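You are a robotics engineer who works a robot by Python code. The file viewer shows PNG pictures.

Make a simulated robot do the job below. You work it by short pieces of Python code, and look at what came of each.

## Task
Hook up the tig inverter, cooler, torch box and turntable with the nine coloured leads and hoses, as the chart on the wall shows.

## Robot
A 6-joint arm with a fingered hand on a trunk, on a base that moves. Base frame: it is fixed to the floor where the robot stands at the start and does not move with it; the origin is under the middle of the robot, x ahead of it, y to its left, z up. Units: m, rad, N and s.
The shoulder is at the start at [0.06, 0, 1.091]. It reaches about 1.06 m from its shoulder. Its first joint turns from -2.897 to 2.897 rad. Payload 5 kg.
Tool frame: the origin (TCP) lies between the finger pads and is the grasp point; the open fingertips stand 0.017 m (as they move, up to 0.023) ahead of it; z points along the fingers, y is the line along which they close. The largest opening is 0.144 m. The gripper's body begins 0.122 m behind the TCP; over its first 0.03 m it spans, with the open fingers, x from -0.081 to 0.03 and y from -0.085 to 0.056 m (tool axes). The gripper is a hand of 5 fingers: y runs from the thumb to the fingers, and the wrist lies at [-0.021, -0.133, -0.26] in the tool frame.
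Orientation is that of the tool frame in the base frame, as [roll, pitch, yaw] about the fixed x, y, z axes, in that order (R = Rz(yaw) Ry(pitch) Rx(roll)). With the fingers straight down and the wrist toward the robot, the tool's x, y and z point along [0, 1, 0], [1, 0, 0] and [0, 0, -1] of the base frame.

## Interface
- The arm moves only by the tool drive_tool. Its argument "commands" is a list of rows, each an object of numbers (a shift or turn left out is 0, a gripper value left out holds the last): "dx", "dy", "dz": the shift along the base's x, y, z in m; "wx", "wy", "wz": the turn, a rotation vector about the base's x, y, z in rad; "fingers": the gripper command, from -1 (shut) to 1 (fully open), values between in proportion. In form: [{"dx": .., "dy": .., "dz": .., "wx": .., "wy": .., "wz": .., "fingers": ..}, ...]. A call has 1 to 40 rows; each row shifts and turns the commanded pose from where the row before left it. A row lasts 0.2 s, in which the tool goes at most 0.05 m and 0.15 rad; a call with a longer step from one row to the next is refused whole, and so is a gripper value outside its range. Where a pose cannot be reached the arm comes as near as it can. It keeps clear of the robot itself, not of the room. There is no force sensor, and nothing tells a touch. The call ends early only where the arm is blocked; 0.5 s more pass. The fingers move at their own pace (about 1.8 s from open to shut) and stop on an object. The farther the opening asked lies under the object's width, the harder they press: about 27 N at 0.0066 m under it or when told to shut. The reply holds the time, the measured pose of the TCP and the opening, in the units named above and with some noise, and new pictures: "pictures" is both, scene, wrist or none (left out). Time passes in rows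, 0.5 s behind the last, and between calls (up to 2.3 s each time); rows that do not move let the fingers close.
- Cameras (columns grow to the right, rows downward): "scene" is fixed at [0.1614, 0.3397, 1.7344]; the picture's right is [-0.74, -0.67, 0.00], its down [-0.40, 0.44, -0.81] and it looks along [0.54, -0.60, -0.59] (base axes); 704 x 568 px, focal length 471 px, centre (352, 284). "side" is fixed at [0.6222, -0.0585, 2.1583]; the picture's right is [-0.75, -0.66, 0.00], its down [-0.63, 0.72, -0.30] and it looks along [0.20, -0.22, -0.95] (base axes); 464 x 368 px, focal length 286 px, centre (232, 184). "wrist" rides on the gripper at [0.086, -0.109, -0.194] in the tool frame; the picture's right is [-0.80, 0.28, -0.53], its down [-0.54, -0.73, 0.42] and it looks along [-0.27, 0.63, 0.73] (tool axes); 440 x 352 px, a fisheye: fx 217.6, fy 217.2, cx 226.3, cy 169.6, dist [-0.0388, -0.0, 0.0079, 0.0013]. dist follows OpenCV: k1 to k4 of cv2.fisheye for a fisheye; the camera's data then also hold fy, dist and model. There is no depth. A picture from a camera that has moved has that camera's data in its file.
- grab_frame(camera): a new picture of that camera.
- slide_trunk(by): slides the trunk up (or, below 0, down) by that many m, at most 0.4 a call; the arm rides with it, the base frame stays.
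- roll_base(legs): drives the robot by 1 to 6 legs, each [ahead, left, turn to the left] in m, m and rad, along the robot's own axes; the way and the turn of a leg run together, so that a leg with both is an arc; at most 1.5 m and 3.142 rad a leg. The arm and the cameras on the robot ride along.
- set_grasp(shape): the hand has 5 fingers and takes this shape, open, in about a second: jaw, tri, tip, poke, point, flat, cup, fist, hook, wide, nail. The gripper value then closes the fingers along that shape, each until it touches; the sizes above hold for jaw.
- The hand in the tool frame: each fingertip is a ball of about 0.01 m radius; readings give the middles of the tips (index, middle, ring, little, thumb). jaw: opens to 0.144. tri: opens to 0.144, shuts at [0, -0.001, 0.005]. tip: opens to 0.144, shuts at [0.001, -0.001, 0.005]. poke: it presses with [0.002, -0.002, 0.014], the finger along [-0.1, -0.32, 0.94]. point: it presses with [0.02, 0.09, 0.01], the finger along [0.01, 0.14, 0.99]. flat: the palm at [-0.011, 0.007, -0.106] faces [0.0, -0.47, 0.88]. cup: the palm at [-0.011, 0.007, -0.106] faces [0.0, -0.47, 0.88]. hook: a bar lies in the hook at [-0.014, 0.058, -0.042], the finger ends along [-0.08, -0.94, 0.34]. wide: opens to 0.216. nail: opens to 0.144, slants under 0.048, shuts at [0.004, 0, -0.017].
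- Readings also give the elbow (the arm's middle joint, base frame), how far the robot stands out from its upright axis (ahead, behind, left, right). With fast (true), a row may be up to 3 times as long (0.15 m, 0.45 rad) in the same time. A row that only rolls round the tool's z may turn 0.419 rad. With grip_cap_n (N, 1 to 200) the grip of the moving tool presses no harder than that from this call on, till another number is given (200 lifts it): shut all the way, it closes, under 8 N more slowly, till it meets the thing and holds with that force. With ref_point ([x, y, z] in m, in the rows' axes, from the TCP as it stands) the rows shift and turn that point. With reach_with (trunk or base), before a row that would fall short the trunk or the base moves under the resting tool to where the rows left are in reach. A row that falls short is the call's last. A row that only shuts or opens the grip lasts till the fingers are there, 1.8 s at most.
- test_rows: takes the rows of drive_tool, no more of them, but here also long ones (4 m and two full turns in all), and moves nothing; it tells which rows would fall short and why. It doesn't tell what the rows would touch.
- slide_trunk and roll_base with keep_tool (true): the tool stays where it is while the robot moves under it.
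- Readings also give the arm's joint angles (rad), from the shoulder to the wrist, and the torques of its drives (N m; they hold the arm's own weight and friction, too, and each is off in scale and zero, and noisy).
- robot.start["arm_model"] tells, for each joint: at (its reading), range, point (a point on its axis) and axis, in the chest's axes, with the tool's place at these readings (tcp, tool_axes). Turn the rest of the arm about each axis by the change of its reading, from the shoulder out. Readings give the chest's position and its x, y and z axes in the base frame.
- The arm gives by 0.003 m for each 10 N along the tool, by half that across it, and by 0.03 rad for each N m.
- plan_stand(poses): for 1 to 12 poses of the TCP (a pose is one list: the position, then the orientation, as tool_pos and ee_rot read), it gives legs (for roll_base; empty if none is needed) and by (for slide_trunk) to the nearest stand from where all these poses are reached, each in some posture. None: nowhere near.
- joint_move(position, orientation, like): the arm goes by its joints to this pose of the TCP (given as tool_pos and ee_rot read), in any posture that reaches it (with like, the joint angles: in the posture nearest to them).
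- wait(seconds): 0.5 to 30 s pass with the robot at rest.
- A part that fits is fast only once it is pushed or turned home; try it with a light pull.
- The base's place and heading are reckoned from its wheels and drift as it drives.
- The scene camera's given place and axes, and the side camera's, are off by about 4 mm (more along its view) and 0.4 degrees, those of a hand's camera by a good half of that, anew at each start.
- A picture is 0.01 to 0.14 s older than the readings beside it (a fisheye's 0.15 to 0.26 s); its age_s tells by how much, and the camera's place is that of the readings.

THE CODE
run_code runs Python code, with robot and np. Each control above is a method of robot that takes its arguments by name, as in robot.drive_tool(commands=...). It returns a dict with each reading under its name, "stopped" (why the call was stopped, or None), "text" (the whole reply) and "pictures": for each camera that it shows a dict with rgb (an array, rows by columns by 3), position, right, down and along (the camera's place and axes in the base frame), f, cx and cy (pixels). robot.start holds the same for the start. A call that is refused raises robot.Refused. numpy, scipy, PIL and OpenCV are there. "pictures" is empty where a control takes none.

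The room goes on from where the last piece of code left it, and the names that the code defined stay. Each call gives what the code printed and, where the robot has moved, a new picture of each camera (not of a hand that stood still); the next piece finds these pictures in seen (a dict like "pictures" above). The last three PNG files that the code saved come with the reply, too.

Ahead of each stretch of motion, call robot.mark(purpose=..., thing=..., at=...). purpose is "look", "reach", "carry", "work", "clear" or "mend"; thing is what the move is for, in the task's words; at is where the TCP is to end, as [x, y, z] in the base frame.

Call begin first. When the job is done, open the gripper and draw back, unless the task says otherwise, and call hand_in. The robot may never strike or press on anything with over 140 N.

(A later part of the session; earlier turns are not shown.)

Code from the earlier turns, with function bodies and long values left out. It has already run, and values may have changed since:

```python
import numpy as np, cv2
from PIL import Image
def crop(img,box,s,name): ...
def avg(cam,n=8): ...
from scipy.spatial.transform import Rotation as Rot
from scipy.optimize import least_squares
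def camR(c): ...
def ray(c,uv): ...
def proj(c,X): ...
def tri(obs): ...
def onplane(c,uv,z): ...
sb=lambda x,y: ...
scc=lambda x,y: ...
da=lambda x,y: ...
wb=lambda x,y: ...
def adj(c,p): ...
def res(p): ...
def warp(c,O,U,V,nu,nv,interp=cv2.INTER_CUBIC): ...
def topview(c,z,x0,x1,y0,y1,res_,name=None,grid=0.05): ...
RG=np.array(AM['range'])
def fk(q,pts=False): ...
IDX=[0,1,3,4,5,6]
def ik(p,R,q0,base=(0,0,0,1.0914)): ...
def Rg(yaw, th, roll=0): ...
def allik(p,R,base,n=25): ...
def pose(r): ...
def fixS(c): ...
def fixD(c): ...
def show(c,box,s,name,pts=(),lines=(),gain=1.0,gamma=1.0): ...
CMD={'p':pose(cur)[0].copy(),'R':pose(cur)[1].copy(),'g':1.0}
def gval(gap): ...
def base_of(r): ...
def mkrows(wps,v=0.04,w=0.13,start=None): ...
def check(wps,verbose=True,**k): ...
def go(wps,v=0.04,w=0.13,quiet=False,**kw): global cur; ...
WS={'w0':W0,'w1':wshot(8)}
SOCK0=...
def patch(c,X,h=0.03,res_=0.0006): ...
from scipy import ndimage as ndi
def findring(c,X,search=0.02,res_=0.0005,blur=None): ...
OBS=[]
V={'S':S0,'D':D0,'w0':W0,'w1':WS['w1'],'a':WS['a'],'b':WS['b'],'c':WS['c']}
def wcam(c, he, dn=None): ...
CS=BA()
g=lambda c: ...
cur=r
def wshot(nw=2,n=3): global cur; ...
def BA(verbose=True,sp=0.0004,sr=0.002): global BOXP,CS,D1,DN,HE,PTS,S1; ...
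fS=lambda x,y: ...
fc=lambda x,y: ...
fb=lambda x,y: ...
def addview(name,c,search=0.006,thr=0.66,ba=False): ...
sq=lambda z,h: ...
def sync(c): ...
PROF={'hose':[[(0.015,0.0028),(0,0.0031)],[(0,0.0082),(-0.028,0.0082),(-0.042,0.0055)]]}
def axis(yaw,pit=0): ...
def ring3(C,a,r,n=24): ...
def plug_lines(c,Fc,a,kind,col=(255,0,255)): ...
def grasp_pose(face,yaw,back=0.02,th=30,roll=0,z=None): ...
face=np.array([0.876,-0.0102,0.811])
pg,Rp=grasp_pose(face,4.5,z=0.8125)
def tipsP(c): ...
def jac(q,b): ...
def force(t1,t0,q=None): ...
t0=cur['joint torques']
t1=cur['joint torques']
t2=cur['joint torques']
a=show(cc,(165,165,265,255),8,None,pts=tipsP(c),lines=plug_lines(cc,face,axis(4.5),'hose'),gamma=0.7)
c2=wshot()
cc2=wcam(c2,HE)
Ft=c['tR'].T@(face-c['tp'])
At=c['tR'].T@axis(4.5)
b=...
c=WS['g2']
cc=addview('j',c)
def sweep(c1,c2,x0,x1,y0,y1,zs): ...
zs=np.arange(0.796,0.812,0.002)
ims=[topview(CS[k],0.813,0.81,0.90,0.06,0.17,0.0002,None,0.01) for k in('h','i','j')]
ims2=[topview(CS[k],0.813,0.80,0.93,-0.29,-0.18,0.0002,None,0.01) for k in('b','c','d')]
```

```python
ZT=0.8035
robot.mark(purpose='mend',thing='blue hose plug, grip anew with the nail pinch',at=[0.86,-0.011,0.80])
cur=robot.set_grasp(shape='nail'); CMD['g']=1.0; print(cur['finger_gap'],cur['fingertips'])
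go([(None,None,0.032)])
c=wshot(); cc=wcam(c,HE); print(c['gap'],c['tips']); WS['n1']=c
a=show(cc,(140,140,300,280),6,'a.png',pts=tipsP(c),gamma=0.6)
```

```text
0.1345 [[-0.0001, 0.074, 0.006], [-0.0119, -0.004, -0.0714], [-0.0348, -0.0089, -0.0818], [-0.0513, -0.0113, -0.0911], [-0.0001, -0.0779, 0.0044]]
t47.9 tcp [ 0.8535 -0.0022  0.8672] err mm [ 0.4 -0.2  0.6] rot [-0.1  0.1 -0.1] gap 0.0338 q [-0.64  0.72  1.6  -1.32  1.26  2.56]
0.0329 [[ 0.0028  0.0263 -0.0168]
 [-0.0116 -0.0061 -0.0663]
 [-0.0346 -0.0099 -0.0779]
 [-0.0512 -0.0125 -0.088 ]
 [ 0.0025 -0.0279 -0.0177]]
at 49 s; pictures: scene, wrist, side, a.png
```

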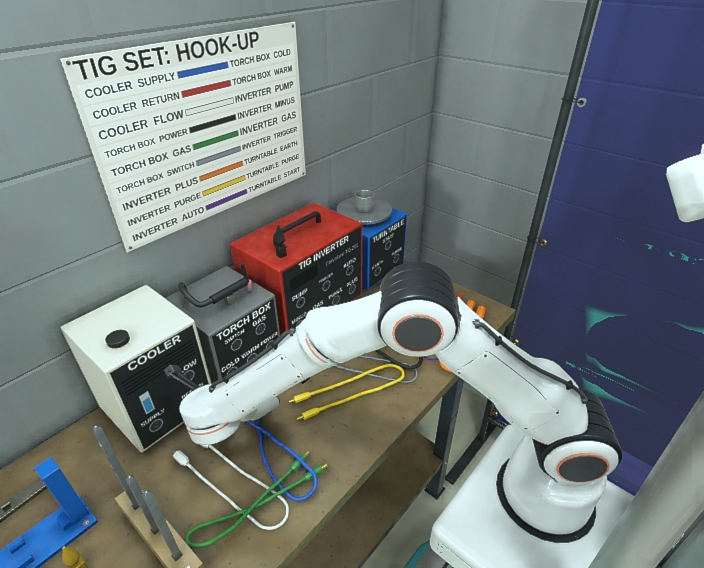

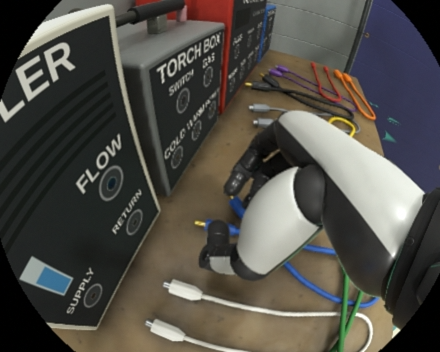

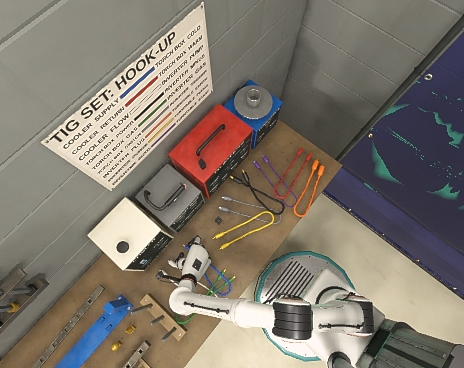

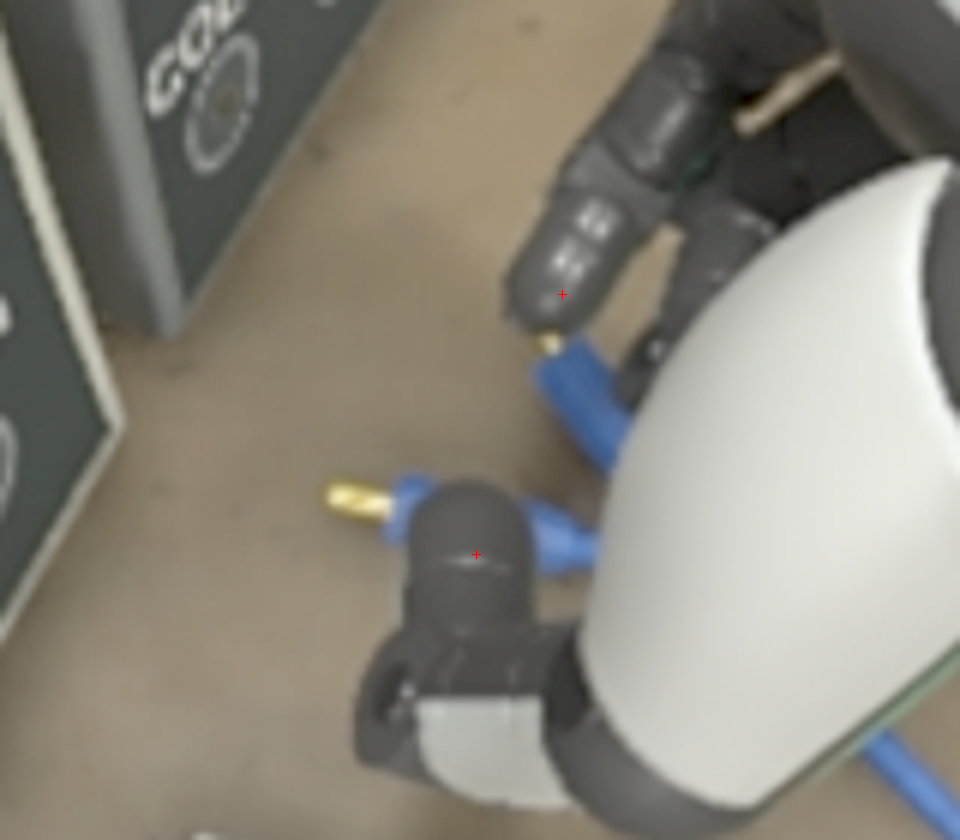

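```python
def fitplug(c,F0,yaw,pit,kind,free='xyw',smax=None,rng=2.0,frame=None,zsig=None):
    """edge fit; returns face,yaw,pit. free: subset of x(along) y(side) z w(yaw) p(pitch)"""
    img=cv2.cvtColor(c['rgb'],cv2.COLOR_RGB2LAB).astype(np.float32)
    samp=lambda uv:np.stack([ndi.map_coordinates(img[...,k],[uv[:,1]-.5,uv[:,0]-.5],order=3,mode='nearest',prefilter=False) for k in range(3)],1)
    def model(Fc,a):
        P=[];N=[]
        for pi,part in enumerate(PROF[kind]):
            ss=np.array([q[0] for q in part]);rr=np.array([q[1] for q in part])
            s=np.arange(ss[0]-0.0015,max(ss[-1],-(smax or 1))+0.001,-0.0012); r=np.interp(-s,-ss,rr)
            C=Fc+a*s[:,None]; n=np.cross(a,C-c['position']); n/=np.linalg.norm(n,axis=1)[:,None]
            for sg in(1,-1): P.append(C+sg*n*r[:,None]); N.append(sg*n)
            C=Fc+a*ss[0]; v=C-c['position']; n=np.cross(a,v); n/=np.linalg.norm(n); m=np.cross(a,n)
            if m@(v-a*(a@v))*(a@v)>0: m=-m
            t=np.radians([-50,-25,0,25,50] if pi==0 else [-72,-62,-52,52,62,72])
            P.append(C+rr[0]*(np.cos(t)[:,None]*m+np.sin(t)[:,None]*n)); N.append(np.tile(a,(len(t),1)))
        P=np.vstack(P);N=np.vstack(N);uv=proj(c,P);d=proj(c,P+1e-3*N)-uv;d/=np.linalg.norm(d,axis=1)[:,None]
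        return uv,d
    sc={'x':1e-3,'y':1e-3,'z':1e-3,'w':3.,'p':3.}
    def unp(x):
        d=dict(zip(free,x));g=lambda k:d.get(k,0)*sc[k]
        a0=axis(yaw); return np.array(F0)+a0*g('x')+np.array([-a0[1],a0[0],0])*g('y')+[0,0,g('z')],yaw+g('w'),pit+g('p')
    def cost(x):
        Fc,w,p=unp(x); uv,d=model(Fc,axis(w,p)); e=np.linalg.norm((samp(uv+0.6*d)-samp(uv-0.6*d))*[1,1.5,1.5],axis=1)
        return -np.mean(np.sqrt(e+1))
    from scipy.optimize import minimize
    best=None
    for k in range(8):
        x0=np.zeros(len(free)) if k==0 else np.random.default_rng(k).uniform(-rng,rng,len(free))*0.7
        o=minimize(cost,x0,method='Nelder-Mead',options=dict(initial_simplex=np.vstack([x0,x0+0.7*np.eye(len(free))]),xatol=0.02,fatol=1e-4))
        if np.abs(o.x).max()<2*rng and (best is None or o.fun<best.fun): best=o
    return unp(best.x)+(-best.fun,)
ci=wcam(V['i'],HE); print(fitplug(ci,face,4.5,0,'hose',smax=0.035))
cc=wcam(WS['n1'],HE)
tip=onplane(cc,(140+329/6,140+493/6),0.811); fc_=onplane(cc,(140+395/6,140+507/6),0.811); rear=onplane(cc,(140+575/6,140+547/6),0.811)
print(tip,fc_,rear,np.degrees(np.arctan2(*(tip-rear)[[1,0]])))
def ontool(c,uv,x):
    cc=wcam(c,HE); o,d=ray(cc,uv); o=c['tR'].T@(o-c['tp']); d=c['tR'].T@d; return o+d*(x-o[0])/d[0]
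for uv in [(640,375),(700,235),(690,290)]: print(ontool(WS['n1'],(140+uv[0]/6,140+uv[1]/6),-0.010))
s=fixS(avg('scene',6)[0]); d=fixD(avg('side',6)[0]); c=WS['n1']
CAMP=[(cc['position'],(0,255,0))]
a=show(s,(150,345,290,465),6,None,pts=CAMP+tipsP(c),gamma=0.7); b=show(d,(150,230,240,320),8,None,pts=CAMP+tipsP(c),gamma=0.7)
Image.fromarray(np.hstack([a,b])).save('a.png')
```

```text
(array([ 0.8759, -0.0099,  0.811 ]), np.float64(6.099356734936), 0.0, np.float64(5.256488064631095))
[ 0.8898 -0.0056  0.811 ] [ 0.8747 -0.0084  0.811 ] [ 0.834  -0.0149  0.811 ] 9.452952470056843
[-0.01    0.0109 -0.03  ]
[-0.01    0.0391 -0.0373]
[-0.01    0.0257 -0.0388]
at 49 s; pictures: a.png
```

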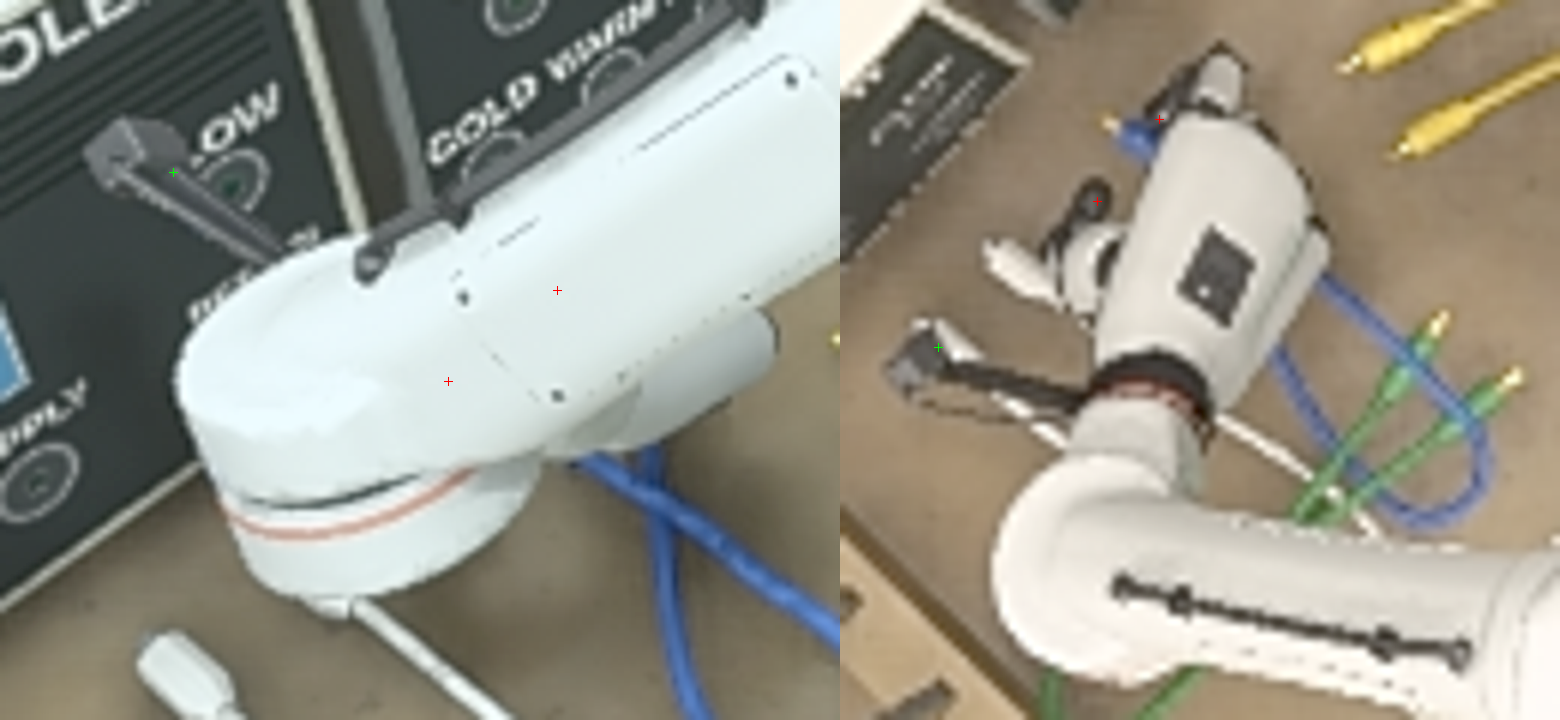

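```python
BALL=np.array([0.003,0,-0.0172])
face=np.array([0.8749,-0.0082,0.811]); yaw=9.5
pg,Rp=grasp_pose(face,yaw,back=0.021,th=24,z=0.8145)
sync(WS['n1'])
robot.mark(purpose='mend',thing='blue hose plug',at=pg.tolist())
go([(pg+[-0.002,0,0.025],Rp,0.028),(pg+[0,0,0.006],Rp,None,0.012)])
c=wshot(); cc=wcam(c,HE); sync(c); t0=cur['joint torques']; print(c['tp']-pg,c['tips'])
def touch(pg,t0,step=0.002,fmax=2.0,nmax=5):
    for i in range(nmax):
        tgt=np.array([pg[0],pg[1],CMD['p'][2]-step]); go([(tgt,None,None)],quiet=True); f=force(cur['joint torques'],t0)
        print(' z %.4f cmd %.4f'%(cur['tool_pos'][2],CMD['p'][2]),f,np.array(cur['fingertips'])[:,2])
        if f[2]>fmax: break
touch(pg,t0)
c=wshot(); cc=wcam(c,HE); print(c['tp']-pg,(c['tp']+c['tR']@BALL))
show(cc,(165,165,275,265),8,'a.png',pts=tipsP(c),lines=plug_lines(cc,face,axis(yaw),'hose'),gamma=0.6)
```

```text
t50.2 tcp [ 0.8587 -0.0124  0.8045] err mm [ 0.3 -1.4  0.9] rot [-0.   0.1 -0.1] gap 0.0279 q [-0.59  0.81  1.58 -1.28  1.14  2.5 ]
[ 0.0005 -0.0013  0.0067] [[ 0.0036  0.0252 -0.016 ]
 [-0.0116 -0.0061 -0.0663]
 [-0.0351 -0.0099 -0.0793]
 [-0.0518 -0.0123 -0.0886]
 [ 0.0037 -0.0249 -0.0185]]
 z 0.8025 cmd 0.8023 [-2.3 -0.1  1.5] [-0.016  -0.0663 -0.0793 -0.0886 -0.0185]
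 z 0.7985 cmd 0.8003 [ 0.5  0.5 -1.2] [-0.016  -0.0663 -0.0793 -0.0886 -0.0185]
 z 0.7959 cmd 0.7983 [ 0.1  0.2 -1. ] [-0.016  -0.0663 -0.0793 -0.0886 -0.0185]
 z 0.7955 cmd 0.7963 [-1.1 -0.1  0.9] [-0.016  -0.0663 -0.0793 -0.0886 -0.0185]
 z 0.7949 cmd 0.7943 [-1.4 -0.2  4.5] [-0.016  -0.0663 -0.0793 -0.0886 -0.0185]
[ 0.0026 -0.     -0.0027] [ 0.8568 -0.0117  0.8118]
at 55 s; pictures: scene, wrist, side, a.png
```

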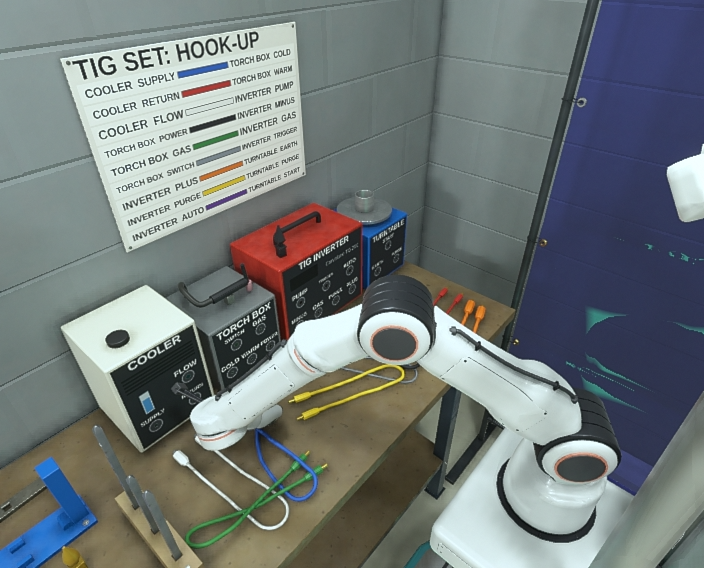

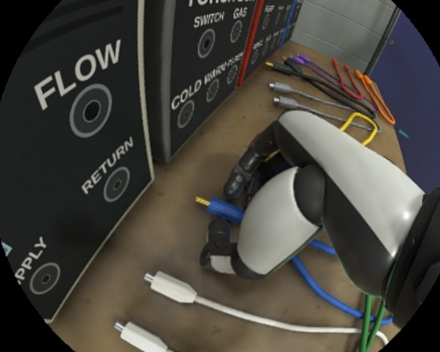

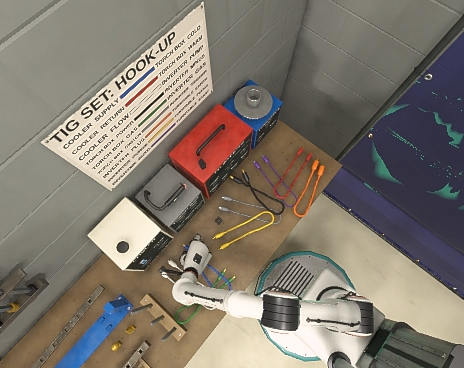

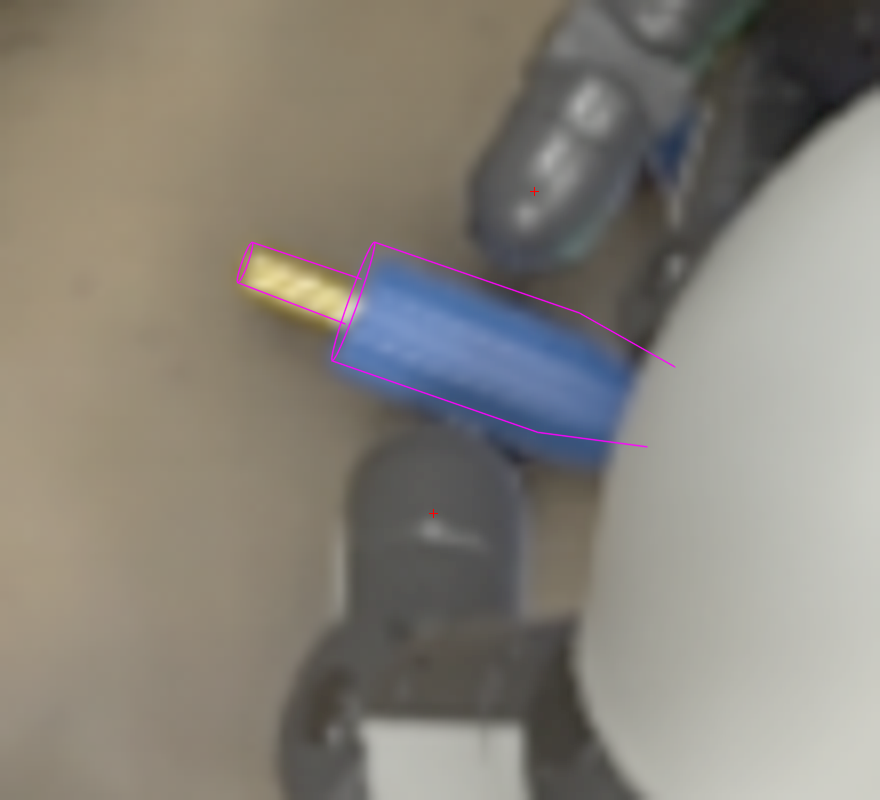

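```python
go([(CMD['p']+[0,0,0.001],None,None)],quiet=True)
go([(None,None,-1)],grip_cap_n=6)
c=wshot(); cc=wcam(c,HE); print(c['tp'],c['tips'][[0,4]],c['gap'],force(cur['joint torques'],t0)); WS['g1']=c
a=show(cc,(165,165,265,255),8,None,pts=tipsP(c),lines=plug_lines(cc,face,axis(yaw),'hose'),gamma=0.7)
Ft=c['tR'].T@(face-c['tp']); At=c['tR'].T@axis(yaw)
robot.mark(purpose='carry',thing='blue hose plug to cooler SUPPLY',at=[0.92,0.145,0.845])
go([(CMD['p']+[0,0,0.016],None,None,0.008)])
c2=wshot(); cc2=wcam(c2,HE); print(c2['tp'],c2['tips'][[0,4]],c2['gap']); WS['g2']=c2
b=show(cc2,(165,165,265,255),8,None,pts=tipsP(c2),lines=plug_lines(cc2,c2['tp']+c2['tR']@Ft,c2['tR']@At,'hose'),gamma=0.7)
Image.fromarray(np.hstack([a,b])).save('a.png')
```

```text
t56.7 tcp [ 0.859  -0.0113  0.7935] err mm [ 0.6 -0.3 -1.8] rot [-0.   0.1  0.1] gap 0.0181 q [-0.59  0.83  1.57 -1.28  1.14  2.51]
[ 0.8587 -0.0103  0.7954] [[ 0.0053  0.0143 -0.0159]
 [ 0.0034 -0.018  -0.0179]] 0.0108 [0.2 0.9 0.8]
t59.1 tcp [ 0.8599 -0.012   0.8086] err mm [ 1.5 -1.  -2.7] rot [-0.   0.1 -0.1] gap 0.0106 q [-0.59  0.8   1.58 -1.27  1.15  2.48]
[ 0.8602 -0.0122  0.8087] [[ 0.0041  0.0152 -0.0153]
 [ 0.0025 -0.019  -0.0182]] 0.0107
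at 60 s; pictures: scene, wrist, side, a.png
```

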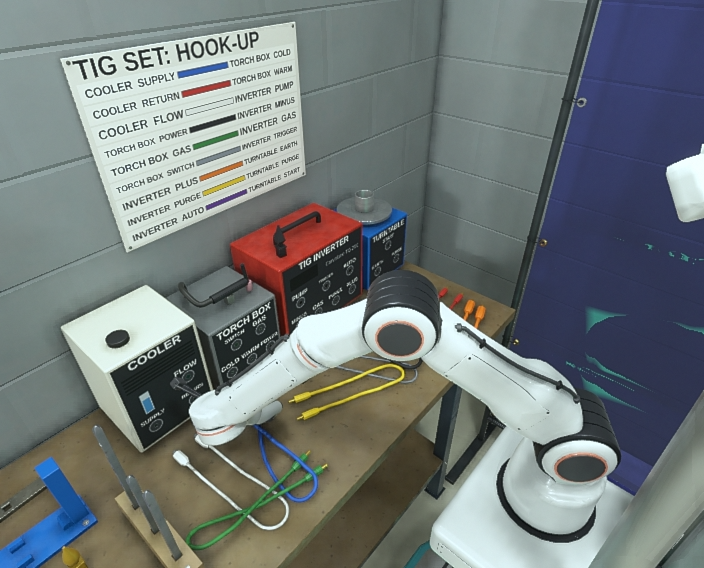

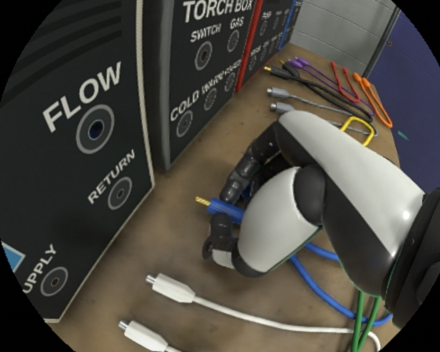

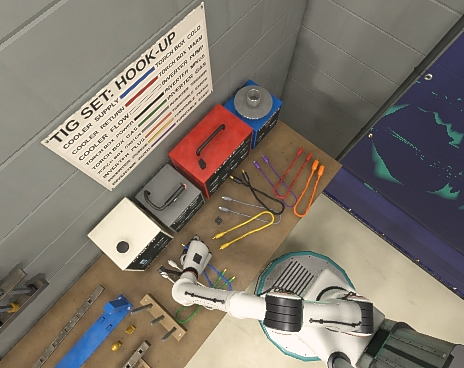

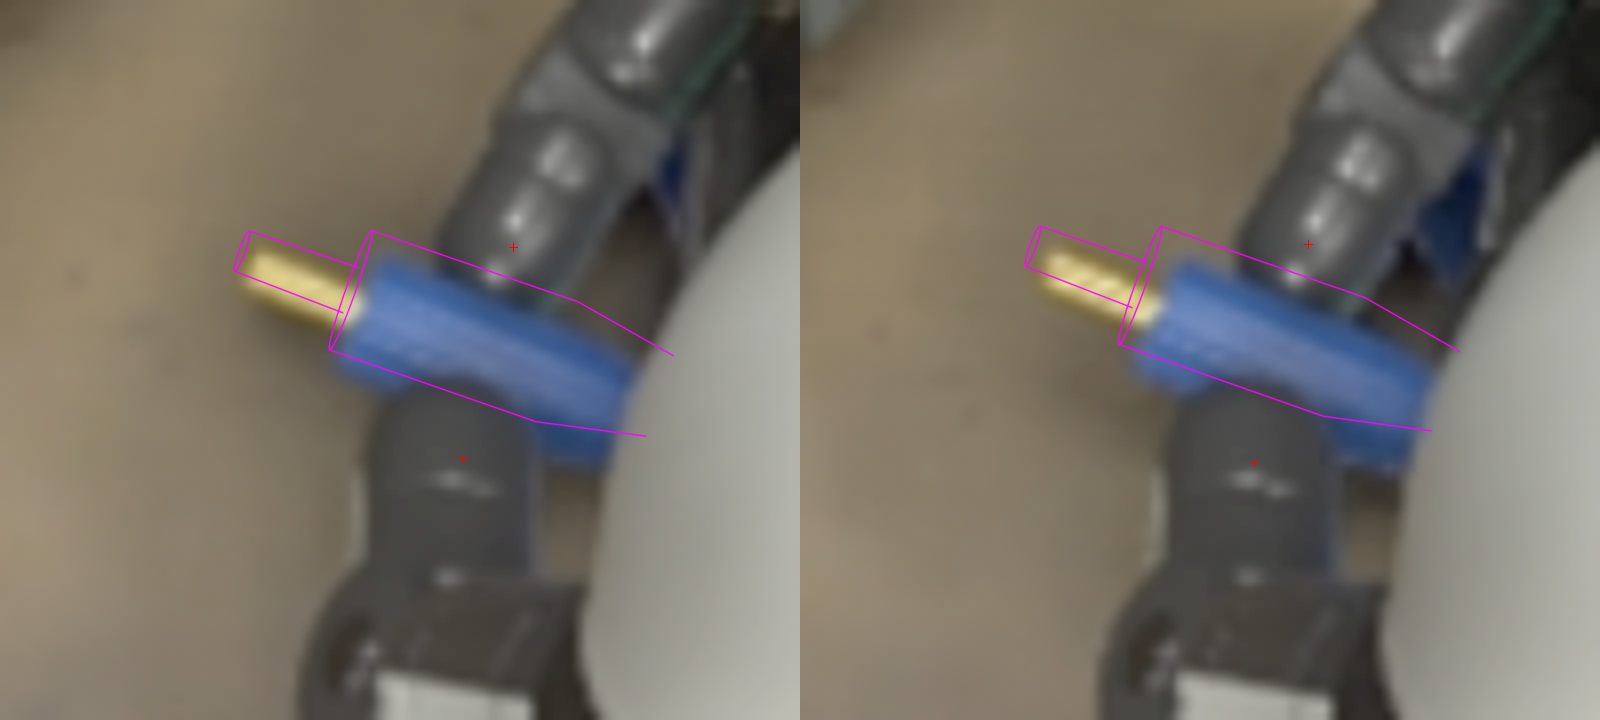

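```python
ims=[]
for cap in (12,20):
    go([(None,None,-1)],grip_cap_n=cap,quiet=True)
    c2=wshot(); cc2=wcam(c2,HE); print(cap,c2['tp'],c2['tips'][[0,4]].tolist(),c2['gap'])
    ims.append(show(cc2,(165,165,265,255),8,None,pts=tipsP(c2),lines=plug_lines(cc2,c2['tp']+c2['tR']@Ft,c2['tR']@At,'hose'),gamma=0.7))
    if c2['gap']<0.006: break
Image.fromarray(np.hstack(ims)).save('a.png')
```

```text
12 [ 0.8602 -0.0122  0.8087] [[0.006, 0.0144, -0.0157], [0.003, -0.0182, -0.0178]] 0.0101
20 [ 0.8602 -0.0122  0.8087] [[0.0041, 0.014, -0.0146], [0.0039, -0.0182, -0.0177]] 0.0092
at 63 s; pictures: scene, wrist, side, a.png
```

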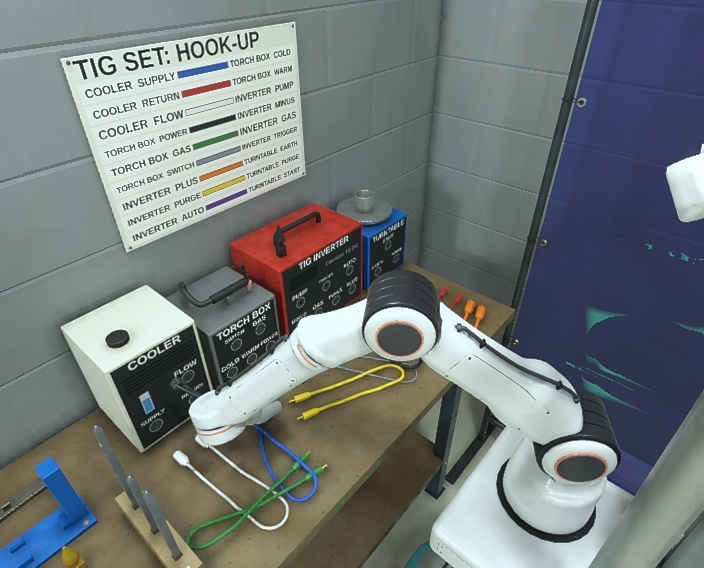

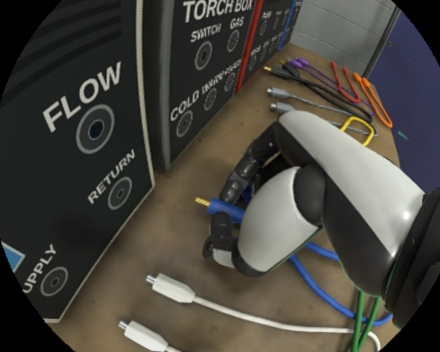

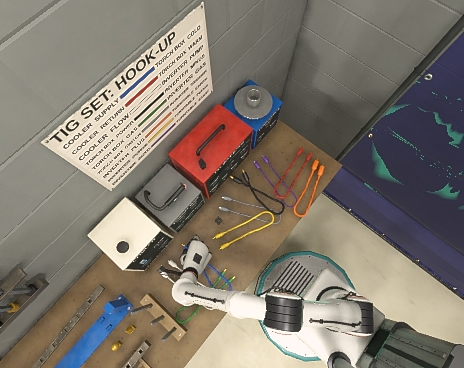

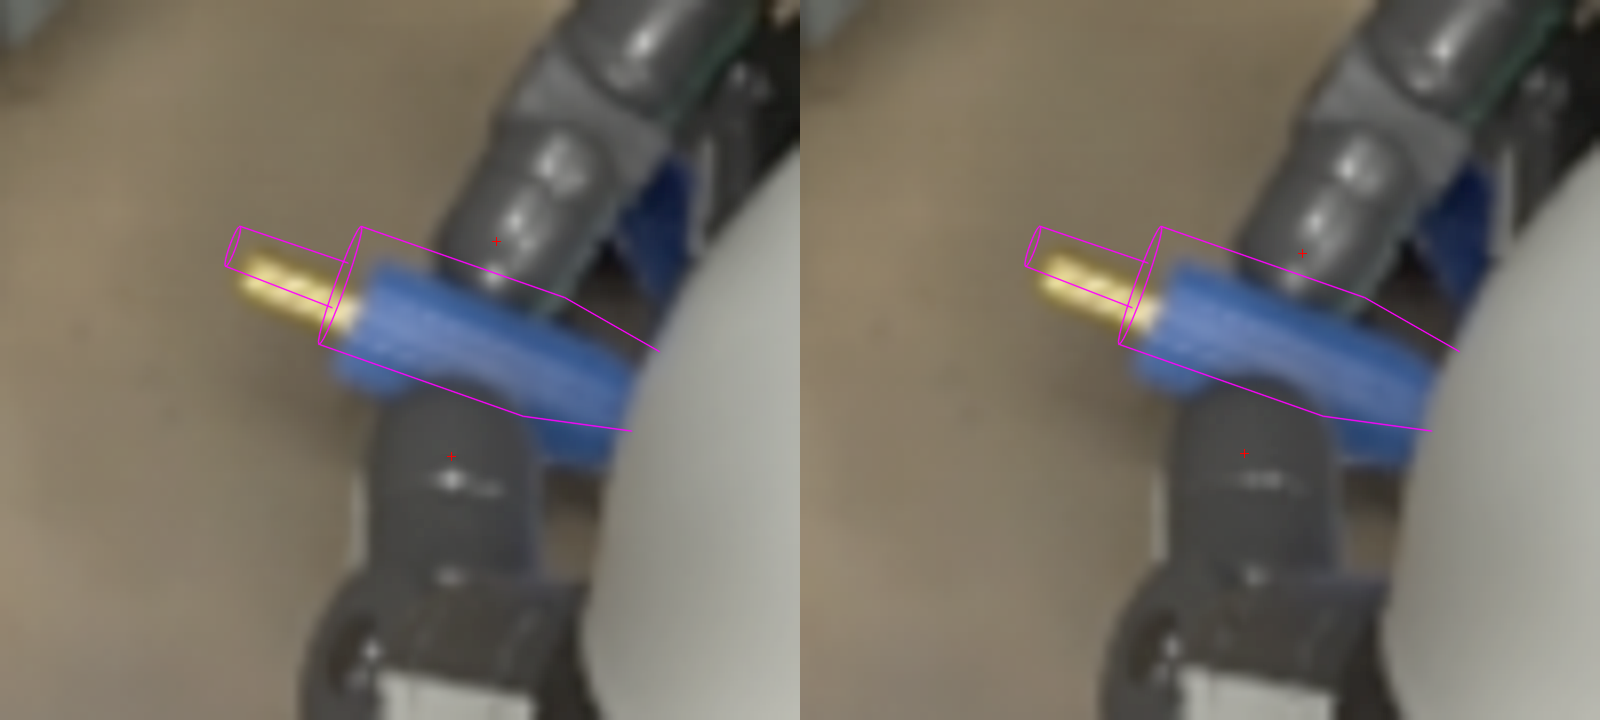

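```python
rods=[]
for o_ in ([(97,427),wb(247,12),da(278,1090)],[(131,477),wb(168,104),da(365,1140)],[(146,491),wb(110,95),da(416,1213)]):
    rods.append(tri(list(zip((CS['S'],CS['w0'],CS['D']),o_)))[0])
print(rods)
BOXES={'cool':(0.9385,0.197,-0.004,1.072),'torch':(0.9415,-0.026,-0.224,1.012),'inv':(0.9453,-0.245,-0.565,1.072),'tt':(0.949,-0.59,-0.788,1.014)}
def spheres(p,R,q,b):
    Rb=Rot.from_euler('z',b[2]).as_matrix(); pts=fk(q,True)[2]@Rb.T+[b[0],b[1],b[3]]
    S=[('cam',p+R@[0.090,-0.116,-0.203],0.019),('stalk',p+R@[0.04,-0.105,-0.2],0.012),('flange',p+R@[-0.021,-0.091,-0.204],0.036),('w2',p+R@[-0.021,-0.133,-0.26],0.046),('w1',pts[5],0.048),('thumb',p+R@[0,-0.055,-0.09],0.025),('knuckle',p+R@[0.012,0.045,-0.11],0.02)]
    for t in (0.2,0.4,0.6,0.8,1.0): S.append(('fore',pts[5]+t*(pts[4]-pts[5]),0.045))
    return S
def clear(p,R,q,b):
    out={}
    for n,X,r in spheres(p,R,q,b):
        for i,t in enumerate(rods):
            d=np.linalg.norm(X-[t[0],t[1],min(X[2],t[2])])-r-0.009; out[n+'-file']=min(out.get(n+'-file',9),d)
        for k,(x,y1,y0,z) in BOXES.items():
            xx=x-0.0146*(X[1]-(y0+y1)/2); d=np.linalg.norm([max(xx-X[0],0),max(X[1]-y1,y0-X[1],0),max(X[2]-z,0)])-r; out[n+'-'+k]=min(out.get(n+'-'+k,9),d)
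        out[n+'-wall']=min(out.get(n+'-wall',9),X[1]+0.87-r)
    return out
def check(wps,verbose=True,**k):
    rows,poses=mkrows(wps,**k); q=np.array(cur['joint angles']); b=base_of(cur); worst=0;jump=0;qs=[];cl={}
    for p,R,g in poses:
        q2,e=ik(p,R,q,b); worst=max(worst,e); jump=max(jump,np.abs(q2-q).max()); q=q2; qs.append(q)
        for kk,d in clear(p,R,q,b).items(): cl[kk]=min(cl.get(kk,9),d)
    qs=np.array(qs); marg=np.minimum(qs-RG[:,0],RG[:,1]-qs)[:,IDX].min()
    if verbose: print('rows',len(rows),'ikerr %.4f jump %.2f marg %.2f'%(worst,jump,marg),'qend',np.round(q[IDX],2),'clear',{k:round(v*1e3) for k,v in sorted(cl.items(),key=lambda a:a[1]) if v<0.03})
    return worst<0.002 and min(cl.values())>0.003 and jump<0.7
PY=0.84 # panel normal heading, deg
def sock_pose(k,dist,th,roll,back=0.021):
    return grasp_pose(PTS[k]-axis(PY)*dist,PY,back=back,th=th,roll=roll)
for roll in (15,20,25,30):
    print(roll,end=' ');check([(CMD['p']+[0,0.03,0.04],Rg(9,24,roll*0.6)),sock_pose('SUPPLY',0.04,24,roll),sock_pose('SUPPLY',0.0,24,roll)])
```

```text
[array([0.8066, 0.263 , 1.0901]), array([0.7363, 0.2629, 1.0221]), array([0.668 , 0.2622, 1.0573])]
15 rows 7 ikerr 0.0000 jump 0.22 marg 0.55 qend [-0.66  1.1   0.86 -0.99  1.45  2.21] clear {'w1-file': -9, 'w2-file': -7, 'cam-cool': 7, 'flange-file': 28, 'thumb-cool': 29}
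20 rows 7 ikerr 0.0000 jump 0.20 marg 0.55 qend [-0.64  1.04  0.96 -0.89  1.32  2.26] clear {'cam-cool': 9, 'w1-file': 12, 'w2-file': 14, 'thumb-cool': 29}
25 rows 8 ikerr 0.0000 jump 0.19 marg 0.54 qend [-0.61  0.98  1.04 -0.79  1.2   2.29] clear {'cam-cool': 11, 'thumb-cool': 29}
30 rows 8 ikerr 0.0000 jump 0.18 marg 0.54 qend [-0.59  0.94  1.12 -0.69  1.09  2.31] clear {'cam-cool': 11, 'thumb-cool': 29}
at 63 s; pictures: none, as the robot has not moved
```

```python
sync(c2)
ps,Rs=sock_pose('SUPPLY',0.038,24,25)
go([(CMD['p']+[0.003,0.025,0.035],Rg(9,24,14),None,0.025),(ps+[-0.003,-0.04,0.004],Rg(3,24,25),None,0.03),(ps,Rs,None,0.02)])
c=wshot(3); cc=addview('k',c); WS['k']=c; print(c['tips'][[0,4]].tolist(),c['gap'],c['tp']-ps)
def sock_lines(k,col=(0,255,0)):
    a=axis(PY); return [(ring3(PTS[k],a,0.015),col),(ring3(PTS[k],a,0.003),col),([PTS[k],PTS[k]-a*0.07],col)]
show(cc,(140,140,270,255),9,'a.png',pts=tipsP(c),lines=sock_lines('SUPPLY'),gamma=0.7)
```

```text
t65.7 tcp [0.8815 0.1558 0.8483] err mm [-1.2  3.2  2.5] rot [-0.1 -0.   0.3] gap 0.0086 q [-0.65  0.88  1.22 -0.79  1.14  2.39]
k  RETURN:0.66(0.9,0.0) FLOW:0.85(1.3,0.4)
[[0.0041, 0.014, -0.0146], [0.0039, -0.0182, -0.0177]] 0.0086 [-0.0019  0.0033  0.0018]
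at 67 s; pictures: scene, wrist, side, a.png
```

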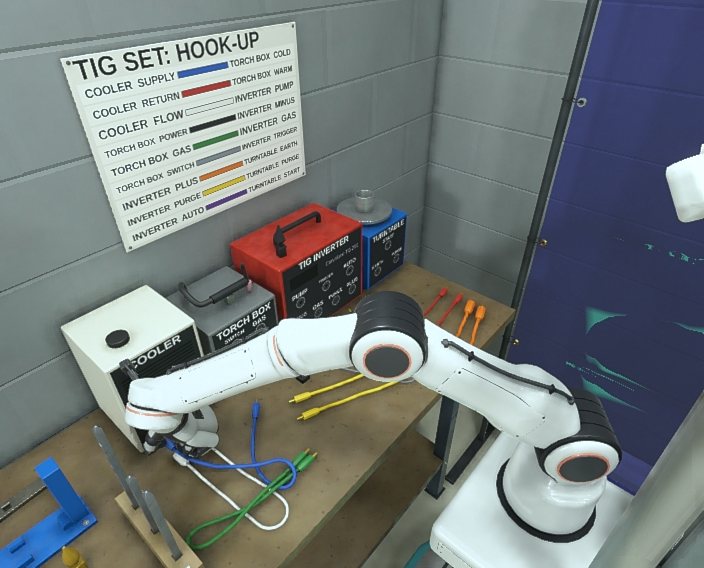

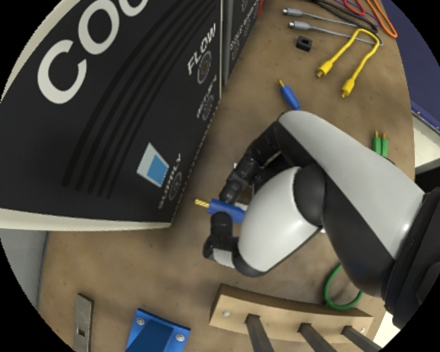

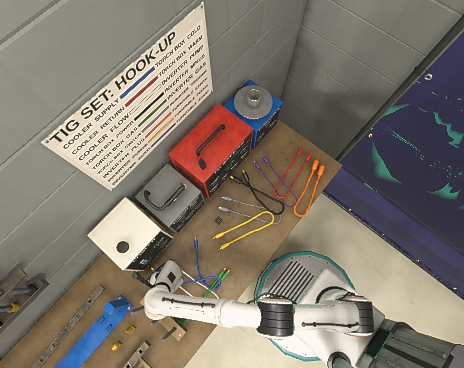

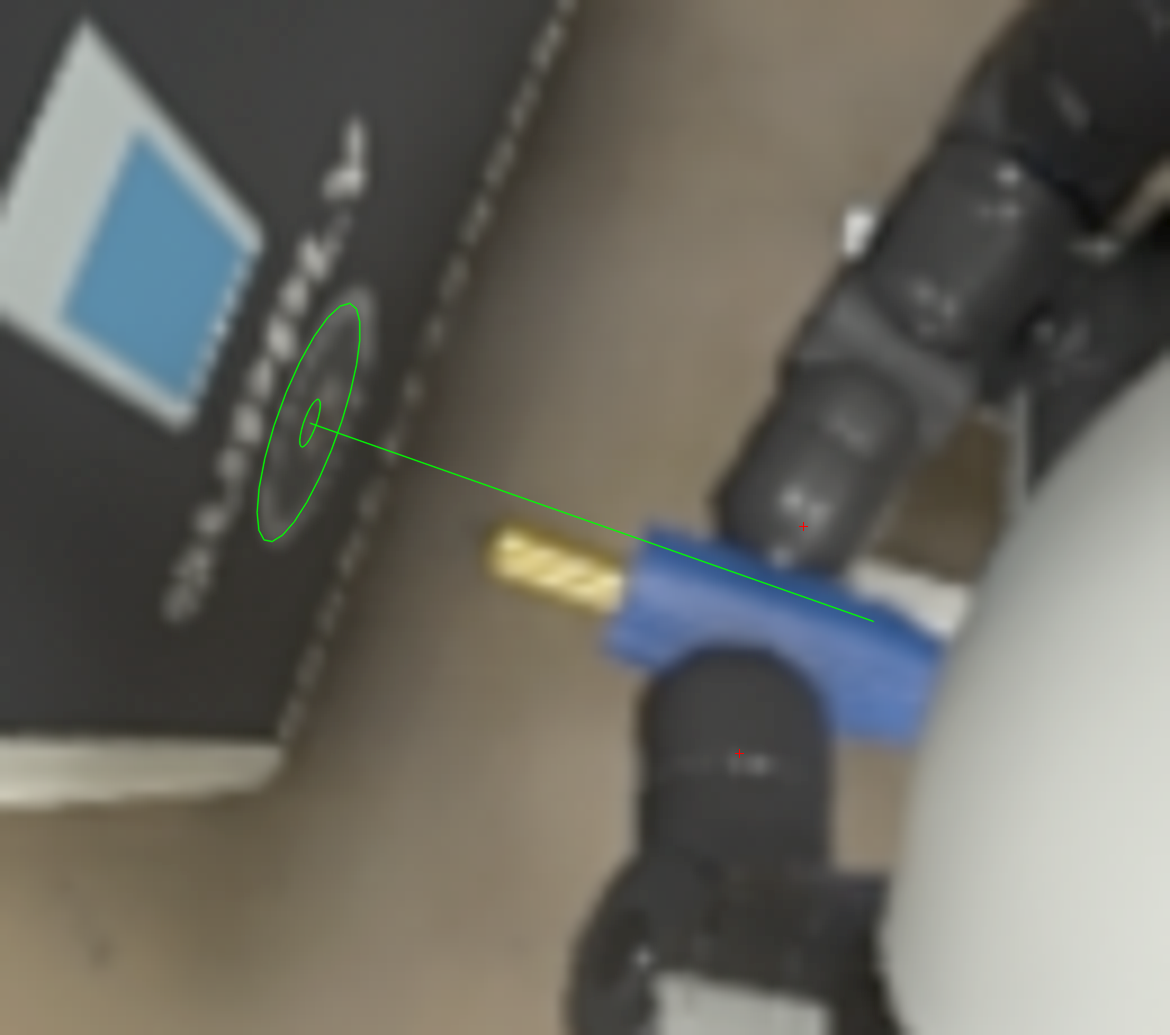

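```python
def rays(c,uv):
    x=(uv[...,0]-c['cx'])/c['f']; y=(uv[...,1]-c['cy'])/c['fy']; td=np.maximum(np.hypot(x,y),1e-9); k=c['dist']; t=td.copy()
    for _ in range(6): t-=(t*(1+k[0]*t**2+k[2]*t**6+k[3]*t**8)-td)/(1+3*k[0]*t**2+7*k[2]*t**6+9*k[3]*t**8)
    return np.stack([np.sin(t)*x/td,np.sin(t)*y/td,np.cos(t)],-1)@camR(c)
def findring2(c,k,sr=3,occ=None):
    X=PTS[k]; a=axis(PY); d=X-c['position']
    if d@a/np.linalg.norm(d)<0.08: return None
    uv=proj(c,ring3(X,a,0.0205)); x0,y0=np.floor(uv.min(0)).astype(int)-2; x1,y1=np.ceil(uv.max(0)).astype(int)+2
    if x0-sr<0 or y0-sr<0 or x1+sr>440 or y1+sr>352: return None
    if c['rgb'][y0:y1,x0:x1].max(2).min()<8: return None
    s=5; gy,gx=np.mgrid[0:(y1-y0)*s,0:(x1-x0)*s]; g=np.stack([x0+(gx+.5)/s,y0+(gy+.5)/s],-1)
    D=rays(c,g); Y=c['position']+D*((d@a)/(D@a))[...,None]; rr=np.linalg.norm(Y-X,axis=-1)
    T=1.0*((rr>0.0138)&(rr<0.0164))+0.22*((rr<=0.0138)&(rr>0.004)); T=ndi.gaussian_filter(T,0.75*s).astype(np.float32)
    M=(ndi.gaussian_filter((rr<0.0185)*1.,0.6*s)>0.3)&(rr>0.0065)
    im=cv2.resize(c['rgb'][y0-sr:y1+sr,x0-sr:x1+sr].astype(np.float32),None,fx=s,fy=s,interpolation=cv2.INTER_CUBIC).mean(2); im=np.minimum(im,np.median(im)+90)
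    if occ is not None:
        O=np.zeros(M.shape,np.uint8)
        for P in occ: cv2.fillConvexPoly(O,cv2.convexHull(((proj(c,P)-[x0,y0])*s).astype(np.int32)),1)
        M&=cv2.dilate(O,np.ones((4*s,4*s),np.uint8))==0
        if M.sum()<300: return None
    M=M.astype(np.float32); T=(T-T[M>0].mean())*M
    num=cv2.matchTemplate(im,T,cv2.TM_CCORR); s1=cv2.matchTemplate(im,M,cv2.TM_CCORR); s2=cv2.matchTemplate(im*im,M,cv2.TM_CCORR)
    sc=num/np.sqrt(np.maximum(s2-s1*s1/M.sum(),1)*np.sum(T*T)); i,j=np.unravel_index(np.argmax(sc),sc.shape)
    if i in(0,sc.shape[0]-1) or j in(0,sc.shape[1]-1): return None
    di=0.5*(sc[i-1,j]-sc[i+1,j])/(sc[i-1,j]-2*sc[i,j]+sc[i+1,j]); dj=0.5*(sc[i,j-1]-sc[i,j+1])/(sc[i,j-1]-2*sc[i,j]+sc[i,j+1])
    return proj(c,X)+np.array([j+dj,i+di])/s-sr,float(sc[i,j])
USED=set()
def reloc(c,name=None,occ=None,thr=0.72,verbose=True):
    cc=wcam(c,HE); obs=[]
    for k in SOCK0:
        if k in USED: continue
        f=findring2(cc,k,occ=occ)
        if f and f[1]>thr: obs.append((k,f[0],f[1]))
    if name:
        V[name]=c
        for k,uv,sc in obs: OBS.append((name,k,uv,0.2 if sc>0.85 else 0.35))
    def f(x):
        c2=wcam(c,HE,x); return np.r_[np.concatenate([(proj(c2,PTS[k])-uv)/(0.2 if sc>0.85 else 0.35) for k,uv,sc in obs]+[[]]),x/np.array([0.0006]*3+[0.0025]*3)]
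    x=least_squares(f,np.zeros(6),x_scale=1e-3,loss='soft_l1').x; c2=wcam(c,HE,x)
    Q=Rot.from_rotvec(x[3:]).as_matrix(); c2['tp']=c['tp']+x[:3]; c2['tR']=Q@c['tR']; c2['obs']={k:uv for k,uv,sc in obs}; c2['tp0']=c['tp']
    if verbose: print('reloc',np.round(x*1e3,1),' '.join('%s:%.2f(%.1f,%.1f)'%(k,sc,*(uv-proj(c2,PTS[k]))) for k,uv,sc in obs))
    return c2
OBS[:]=[o for o in OBS if o[0] not in ('d','h','i','j','k')]
for k in 'dhijk': reloc(V[k],k)
reloc(WS['g1'],'l'); BA(6)
g1=reloc(WS['g1']); f1=fitplug(g1,face+[-0.002,0.003,0],6,0,'hose',smax=0.036); print(f1)
Ft=g1['tR'].T@(f1[0]-g1['tp']); At=g1['tR'].T@axis(f1[1]); print('in hand',Ft,At,Ft-0.02*At)
cc=reloc(WS['k']); Fw=cc['tp']+cc['tR']@Ft; Aw=cc['tR']@At
a=show(cc,(160,165,260,240),9,None,lines=sock_lines('SUPPLY')+plug_lines(cc,Fw,Aw,'hose'),gamma=0.7)
s=fixS(avg('scene',8)[0]); b=show(s,(140,415,200,465),13.5,None,lines=sock_lines('SUPPLY')+plug_lines(s,Fw,Aw,'hose'),gamma=0.7)
Image.fromarray(np.hstack([a,b])).save('a.png')
```

```text
reloc [ 0.2 -0.1 -0.2  2.   0.3  1. ] COLD:0.92(0.0,0.0) WARM:0.86(-0.0,-0.0) POWER:0.78(0.0,-0.1) SWITCH:0.97(-0.0,0.1) TGAS:0.95(-0.0,0.0) PUMP:0.84(0.0,-0.1) TRIGGER:0.90(0.0,-0.0)
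reloc [ 0.2 -0.2 -0.5 -0.3  0.4 -0.7] SUPPLY:0.98(0.0,0.1) RETURN:0.97(-0.0,0.1) FLOW:0.98(-0.0,-0.0) COLD:0.92(0.0,-0.1) WARM:0.90(-0.0,-0.0) POWER:0.84(0.0,-0.0) SWITCH:0.96(-0.0,-0.1) TGAS:0.91(-0.0,-0.0) MINUS:0.72(-0.1,0.1) IPURGE:0.75(0.0,0.1) PUMP:0.81(0.0,0.0) TRIGGER:0.84(0.1,-0.0) START:0.74(0.1,0.1)
reloc [-0.   0.3  0.2  1.3  0.7  0. ] SUPPLY:0.98(0.0,-0.0) RETURN:0.98(-0.0,0.0) FLOW:0.96(0.0,-0.0) COLD:0.96(-0.1,-0.0) WARM:0.89(0.0,-0.0) POWER:0.83(-0.1,0.0) SWITCH:0.96(0.1,0.0) TGAS:0.91(-0.0,0.0) IPURGE:0.74(0.0,0.0) PUMP:0.75(0.1,0.0) TRIGGER:0.91(0.0,0.0) AUTO:0.84(0.1,0.0) EARTH:0.73(-2.6,-2.0) START:0.82(0.1,0.0)
reloc [-0.2 -0.1 -0.1 -0.7  0.3 -1.7] SUPPLY:0.98(0.0,0.0) RETURN:0.98(0.0,0.0) FLOW:0.98(0.0,-0.0) COLD:0.91(-0.1,-0.0) WARM:0.81(-0.1,0.0) POWER:0.76(-0.0,0.0) SWITCH:0.94(0.0,-0.0) TGAS:0.86(0.0,0.0) PUMP:0.75(0.1,-0.0) TRIGGER:0.84(-0.1,0.0)
reloc [ 0.7  0.5  0.7 -0.5  0.5  2. ] SUPPLY:0.80(0.0,-0.4) RETURN:0.79(0.0,-0.1) FLOW:0.91(0.0,0.1)
reloc [ 0.6 -0.7  1.3 -0.8  0.7  0.6] RETURN:0.96(0.0,0.1) FLOW:0.96(0.0,-0.1) COLD:0.95(-0.1,0.0) WARM:0.91(-0.1,0.0) POWER:0.80(-0.1,0.1) SWITCH:0.97(0.1,0.0) TGAS:0.94(-0.0,-0.0) MINUS:0.84(0.1,-0.1) IGAS:0.76(-0.1,0.2) PLUS:0.74(-0.0,-0.0) PUMP:0.85(0.0,0.0) TRIGGER:0.86(0.1,0.0) AUTO:0.77(0.2,-0.4)
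HE [ 0.0019  0.0023  0.0002  0.0006 -0.0023  0.0008] sd [0.0008 0.001  0.0009 0.0013 0.0016 0.0016]
box [ 0.9375  0.941   0.9452  0.95   -0.0171 -0.0162 -0.0157 -0.0101  0.8598  0.075  -0.0005 -0.0148] sd [0.0009 0.0008 0.0009 0.0014] 0.001482049699901706
d 7 rms 0.06 [ 0.  -0.1 -0.3  1.  -0.   0.6]
h 13 rms 0.07 [ 0.  -0.1 -0.5  0.   0.8 -0.6]
i 14 rms 0.58 [-0.3  0.4 -0.1  1.5  0.6 -0.3]
j 10 rms 0.06 [-0.4  0.  -0.4 -0.4  0.3 -1.6]
k 3 rms 0.15 [ 0.2  0.3  0.2 -0.3  0.4  1.2]
l 13 rms 0.10 [ 0.4 -0.5  0.9 -0.4 -0.1  0.3]
reloc [ 0.4 -0.5  0.9 -0.5  0.4  0.2] RETURN:0.97(0.0,0.0) FLOW:0.95(0.0,0.0) COLD:0.96(-0.0,0.0) WARM:0.91(-0.1,-0.0) POWER:0.82(-0.1,0.1) SWITCH:0.96(0.1,-0.0) TGAS:0.94(-0.0,0.0) MINUS:0.84(0.1,-0.0) IGAS:0.76(-0.0,0.1) PLUS:0.77(0.0,-0.1) PUMP:0.85(0.0,0.1) TRIGGER:0.88(-0.0,0.1) AUTO:0.81(0.1,-0.2)
(array([ 0.8719, -0.0065,  0.811 ]), np.float64(6.368875008151603), 0.0, np.float64(4.757063246771015))
in hand [ 0.0182 -0.0021 -0.0081] [0.9138 0.0559 0.4023] [-0.     -0.0032 -0.0161]
reloc [ 0.2  0.4  0.3 -0.3  0.3  1.2] SUPPLY:0.81(-0.0,-0.3) RETURN:0.80(0.0,-0.1) FLOW:0.92(0.0,0.1)
at 67 s; pictures: a.png
```

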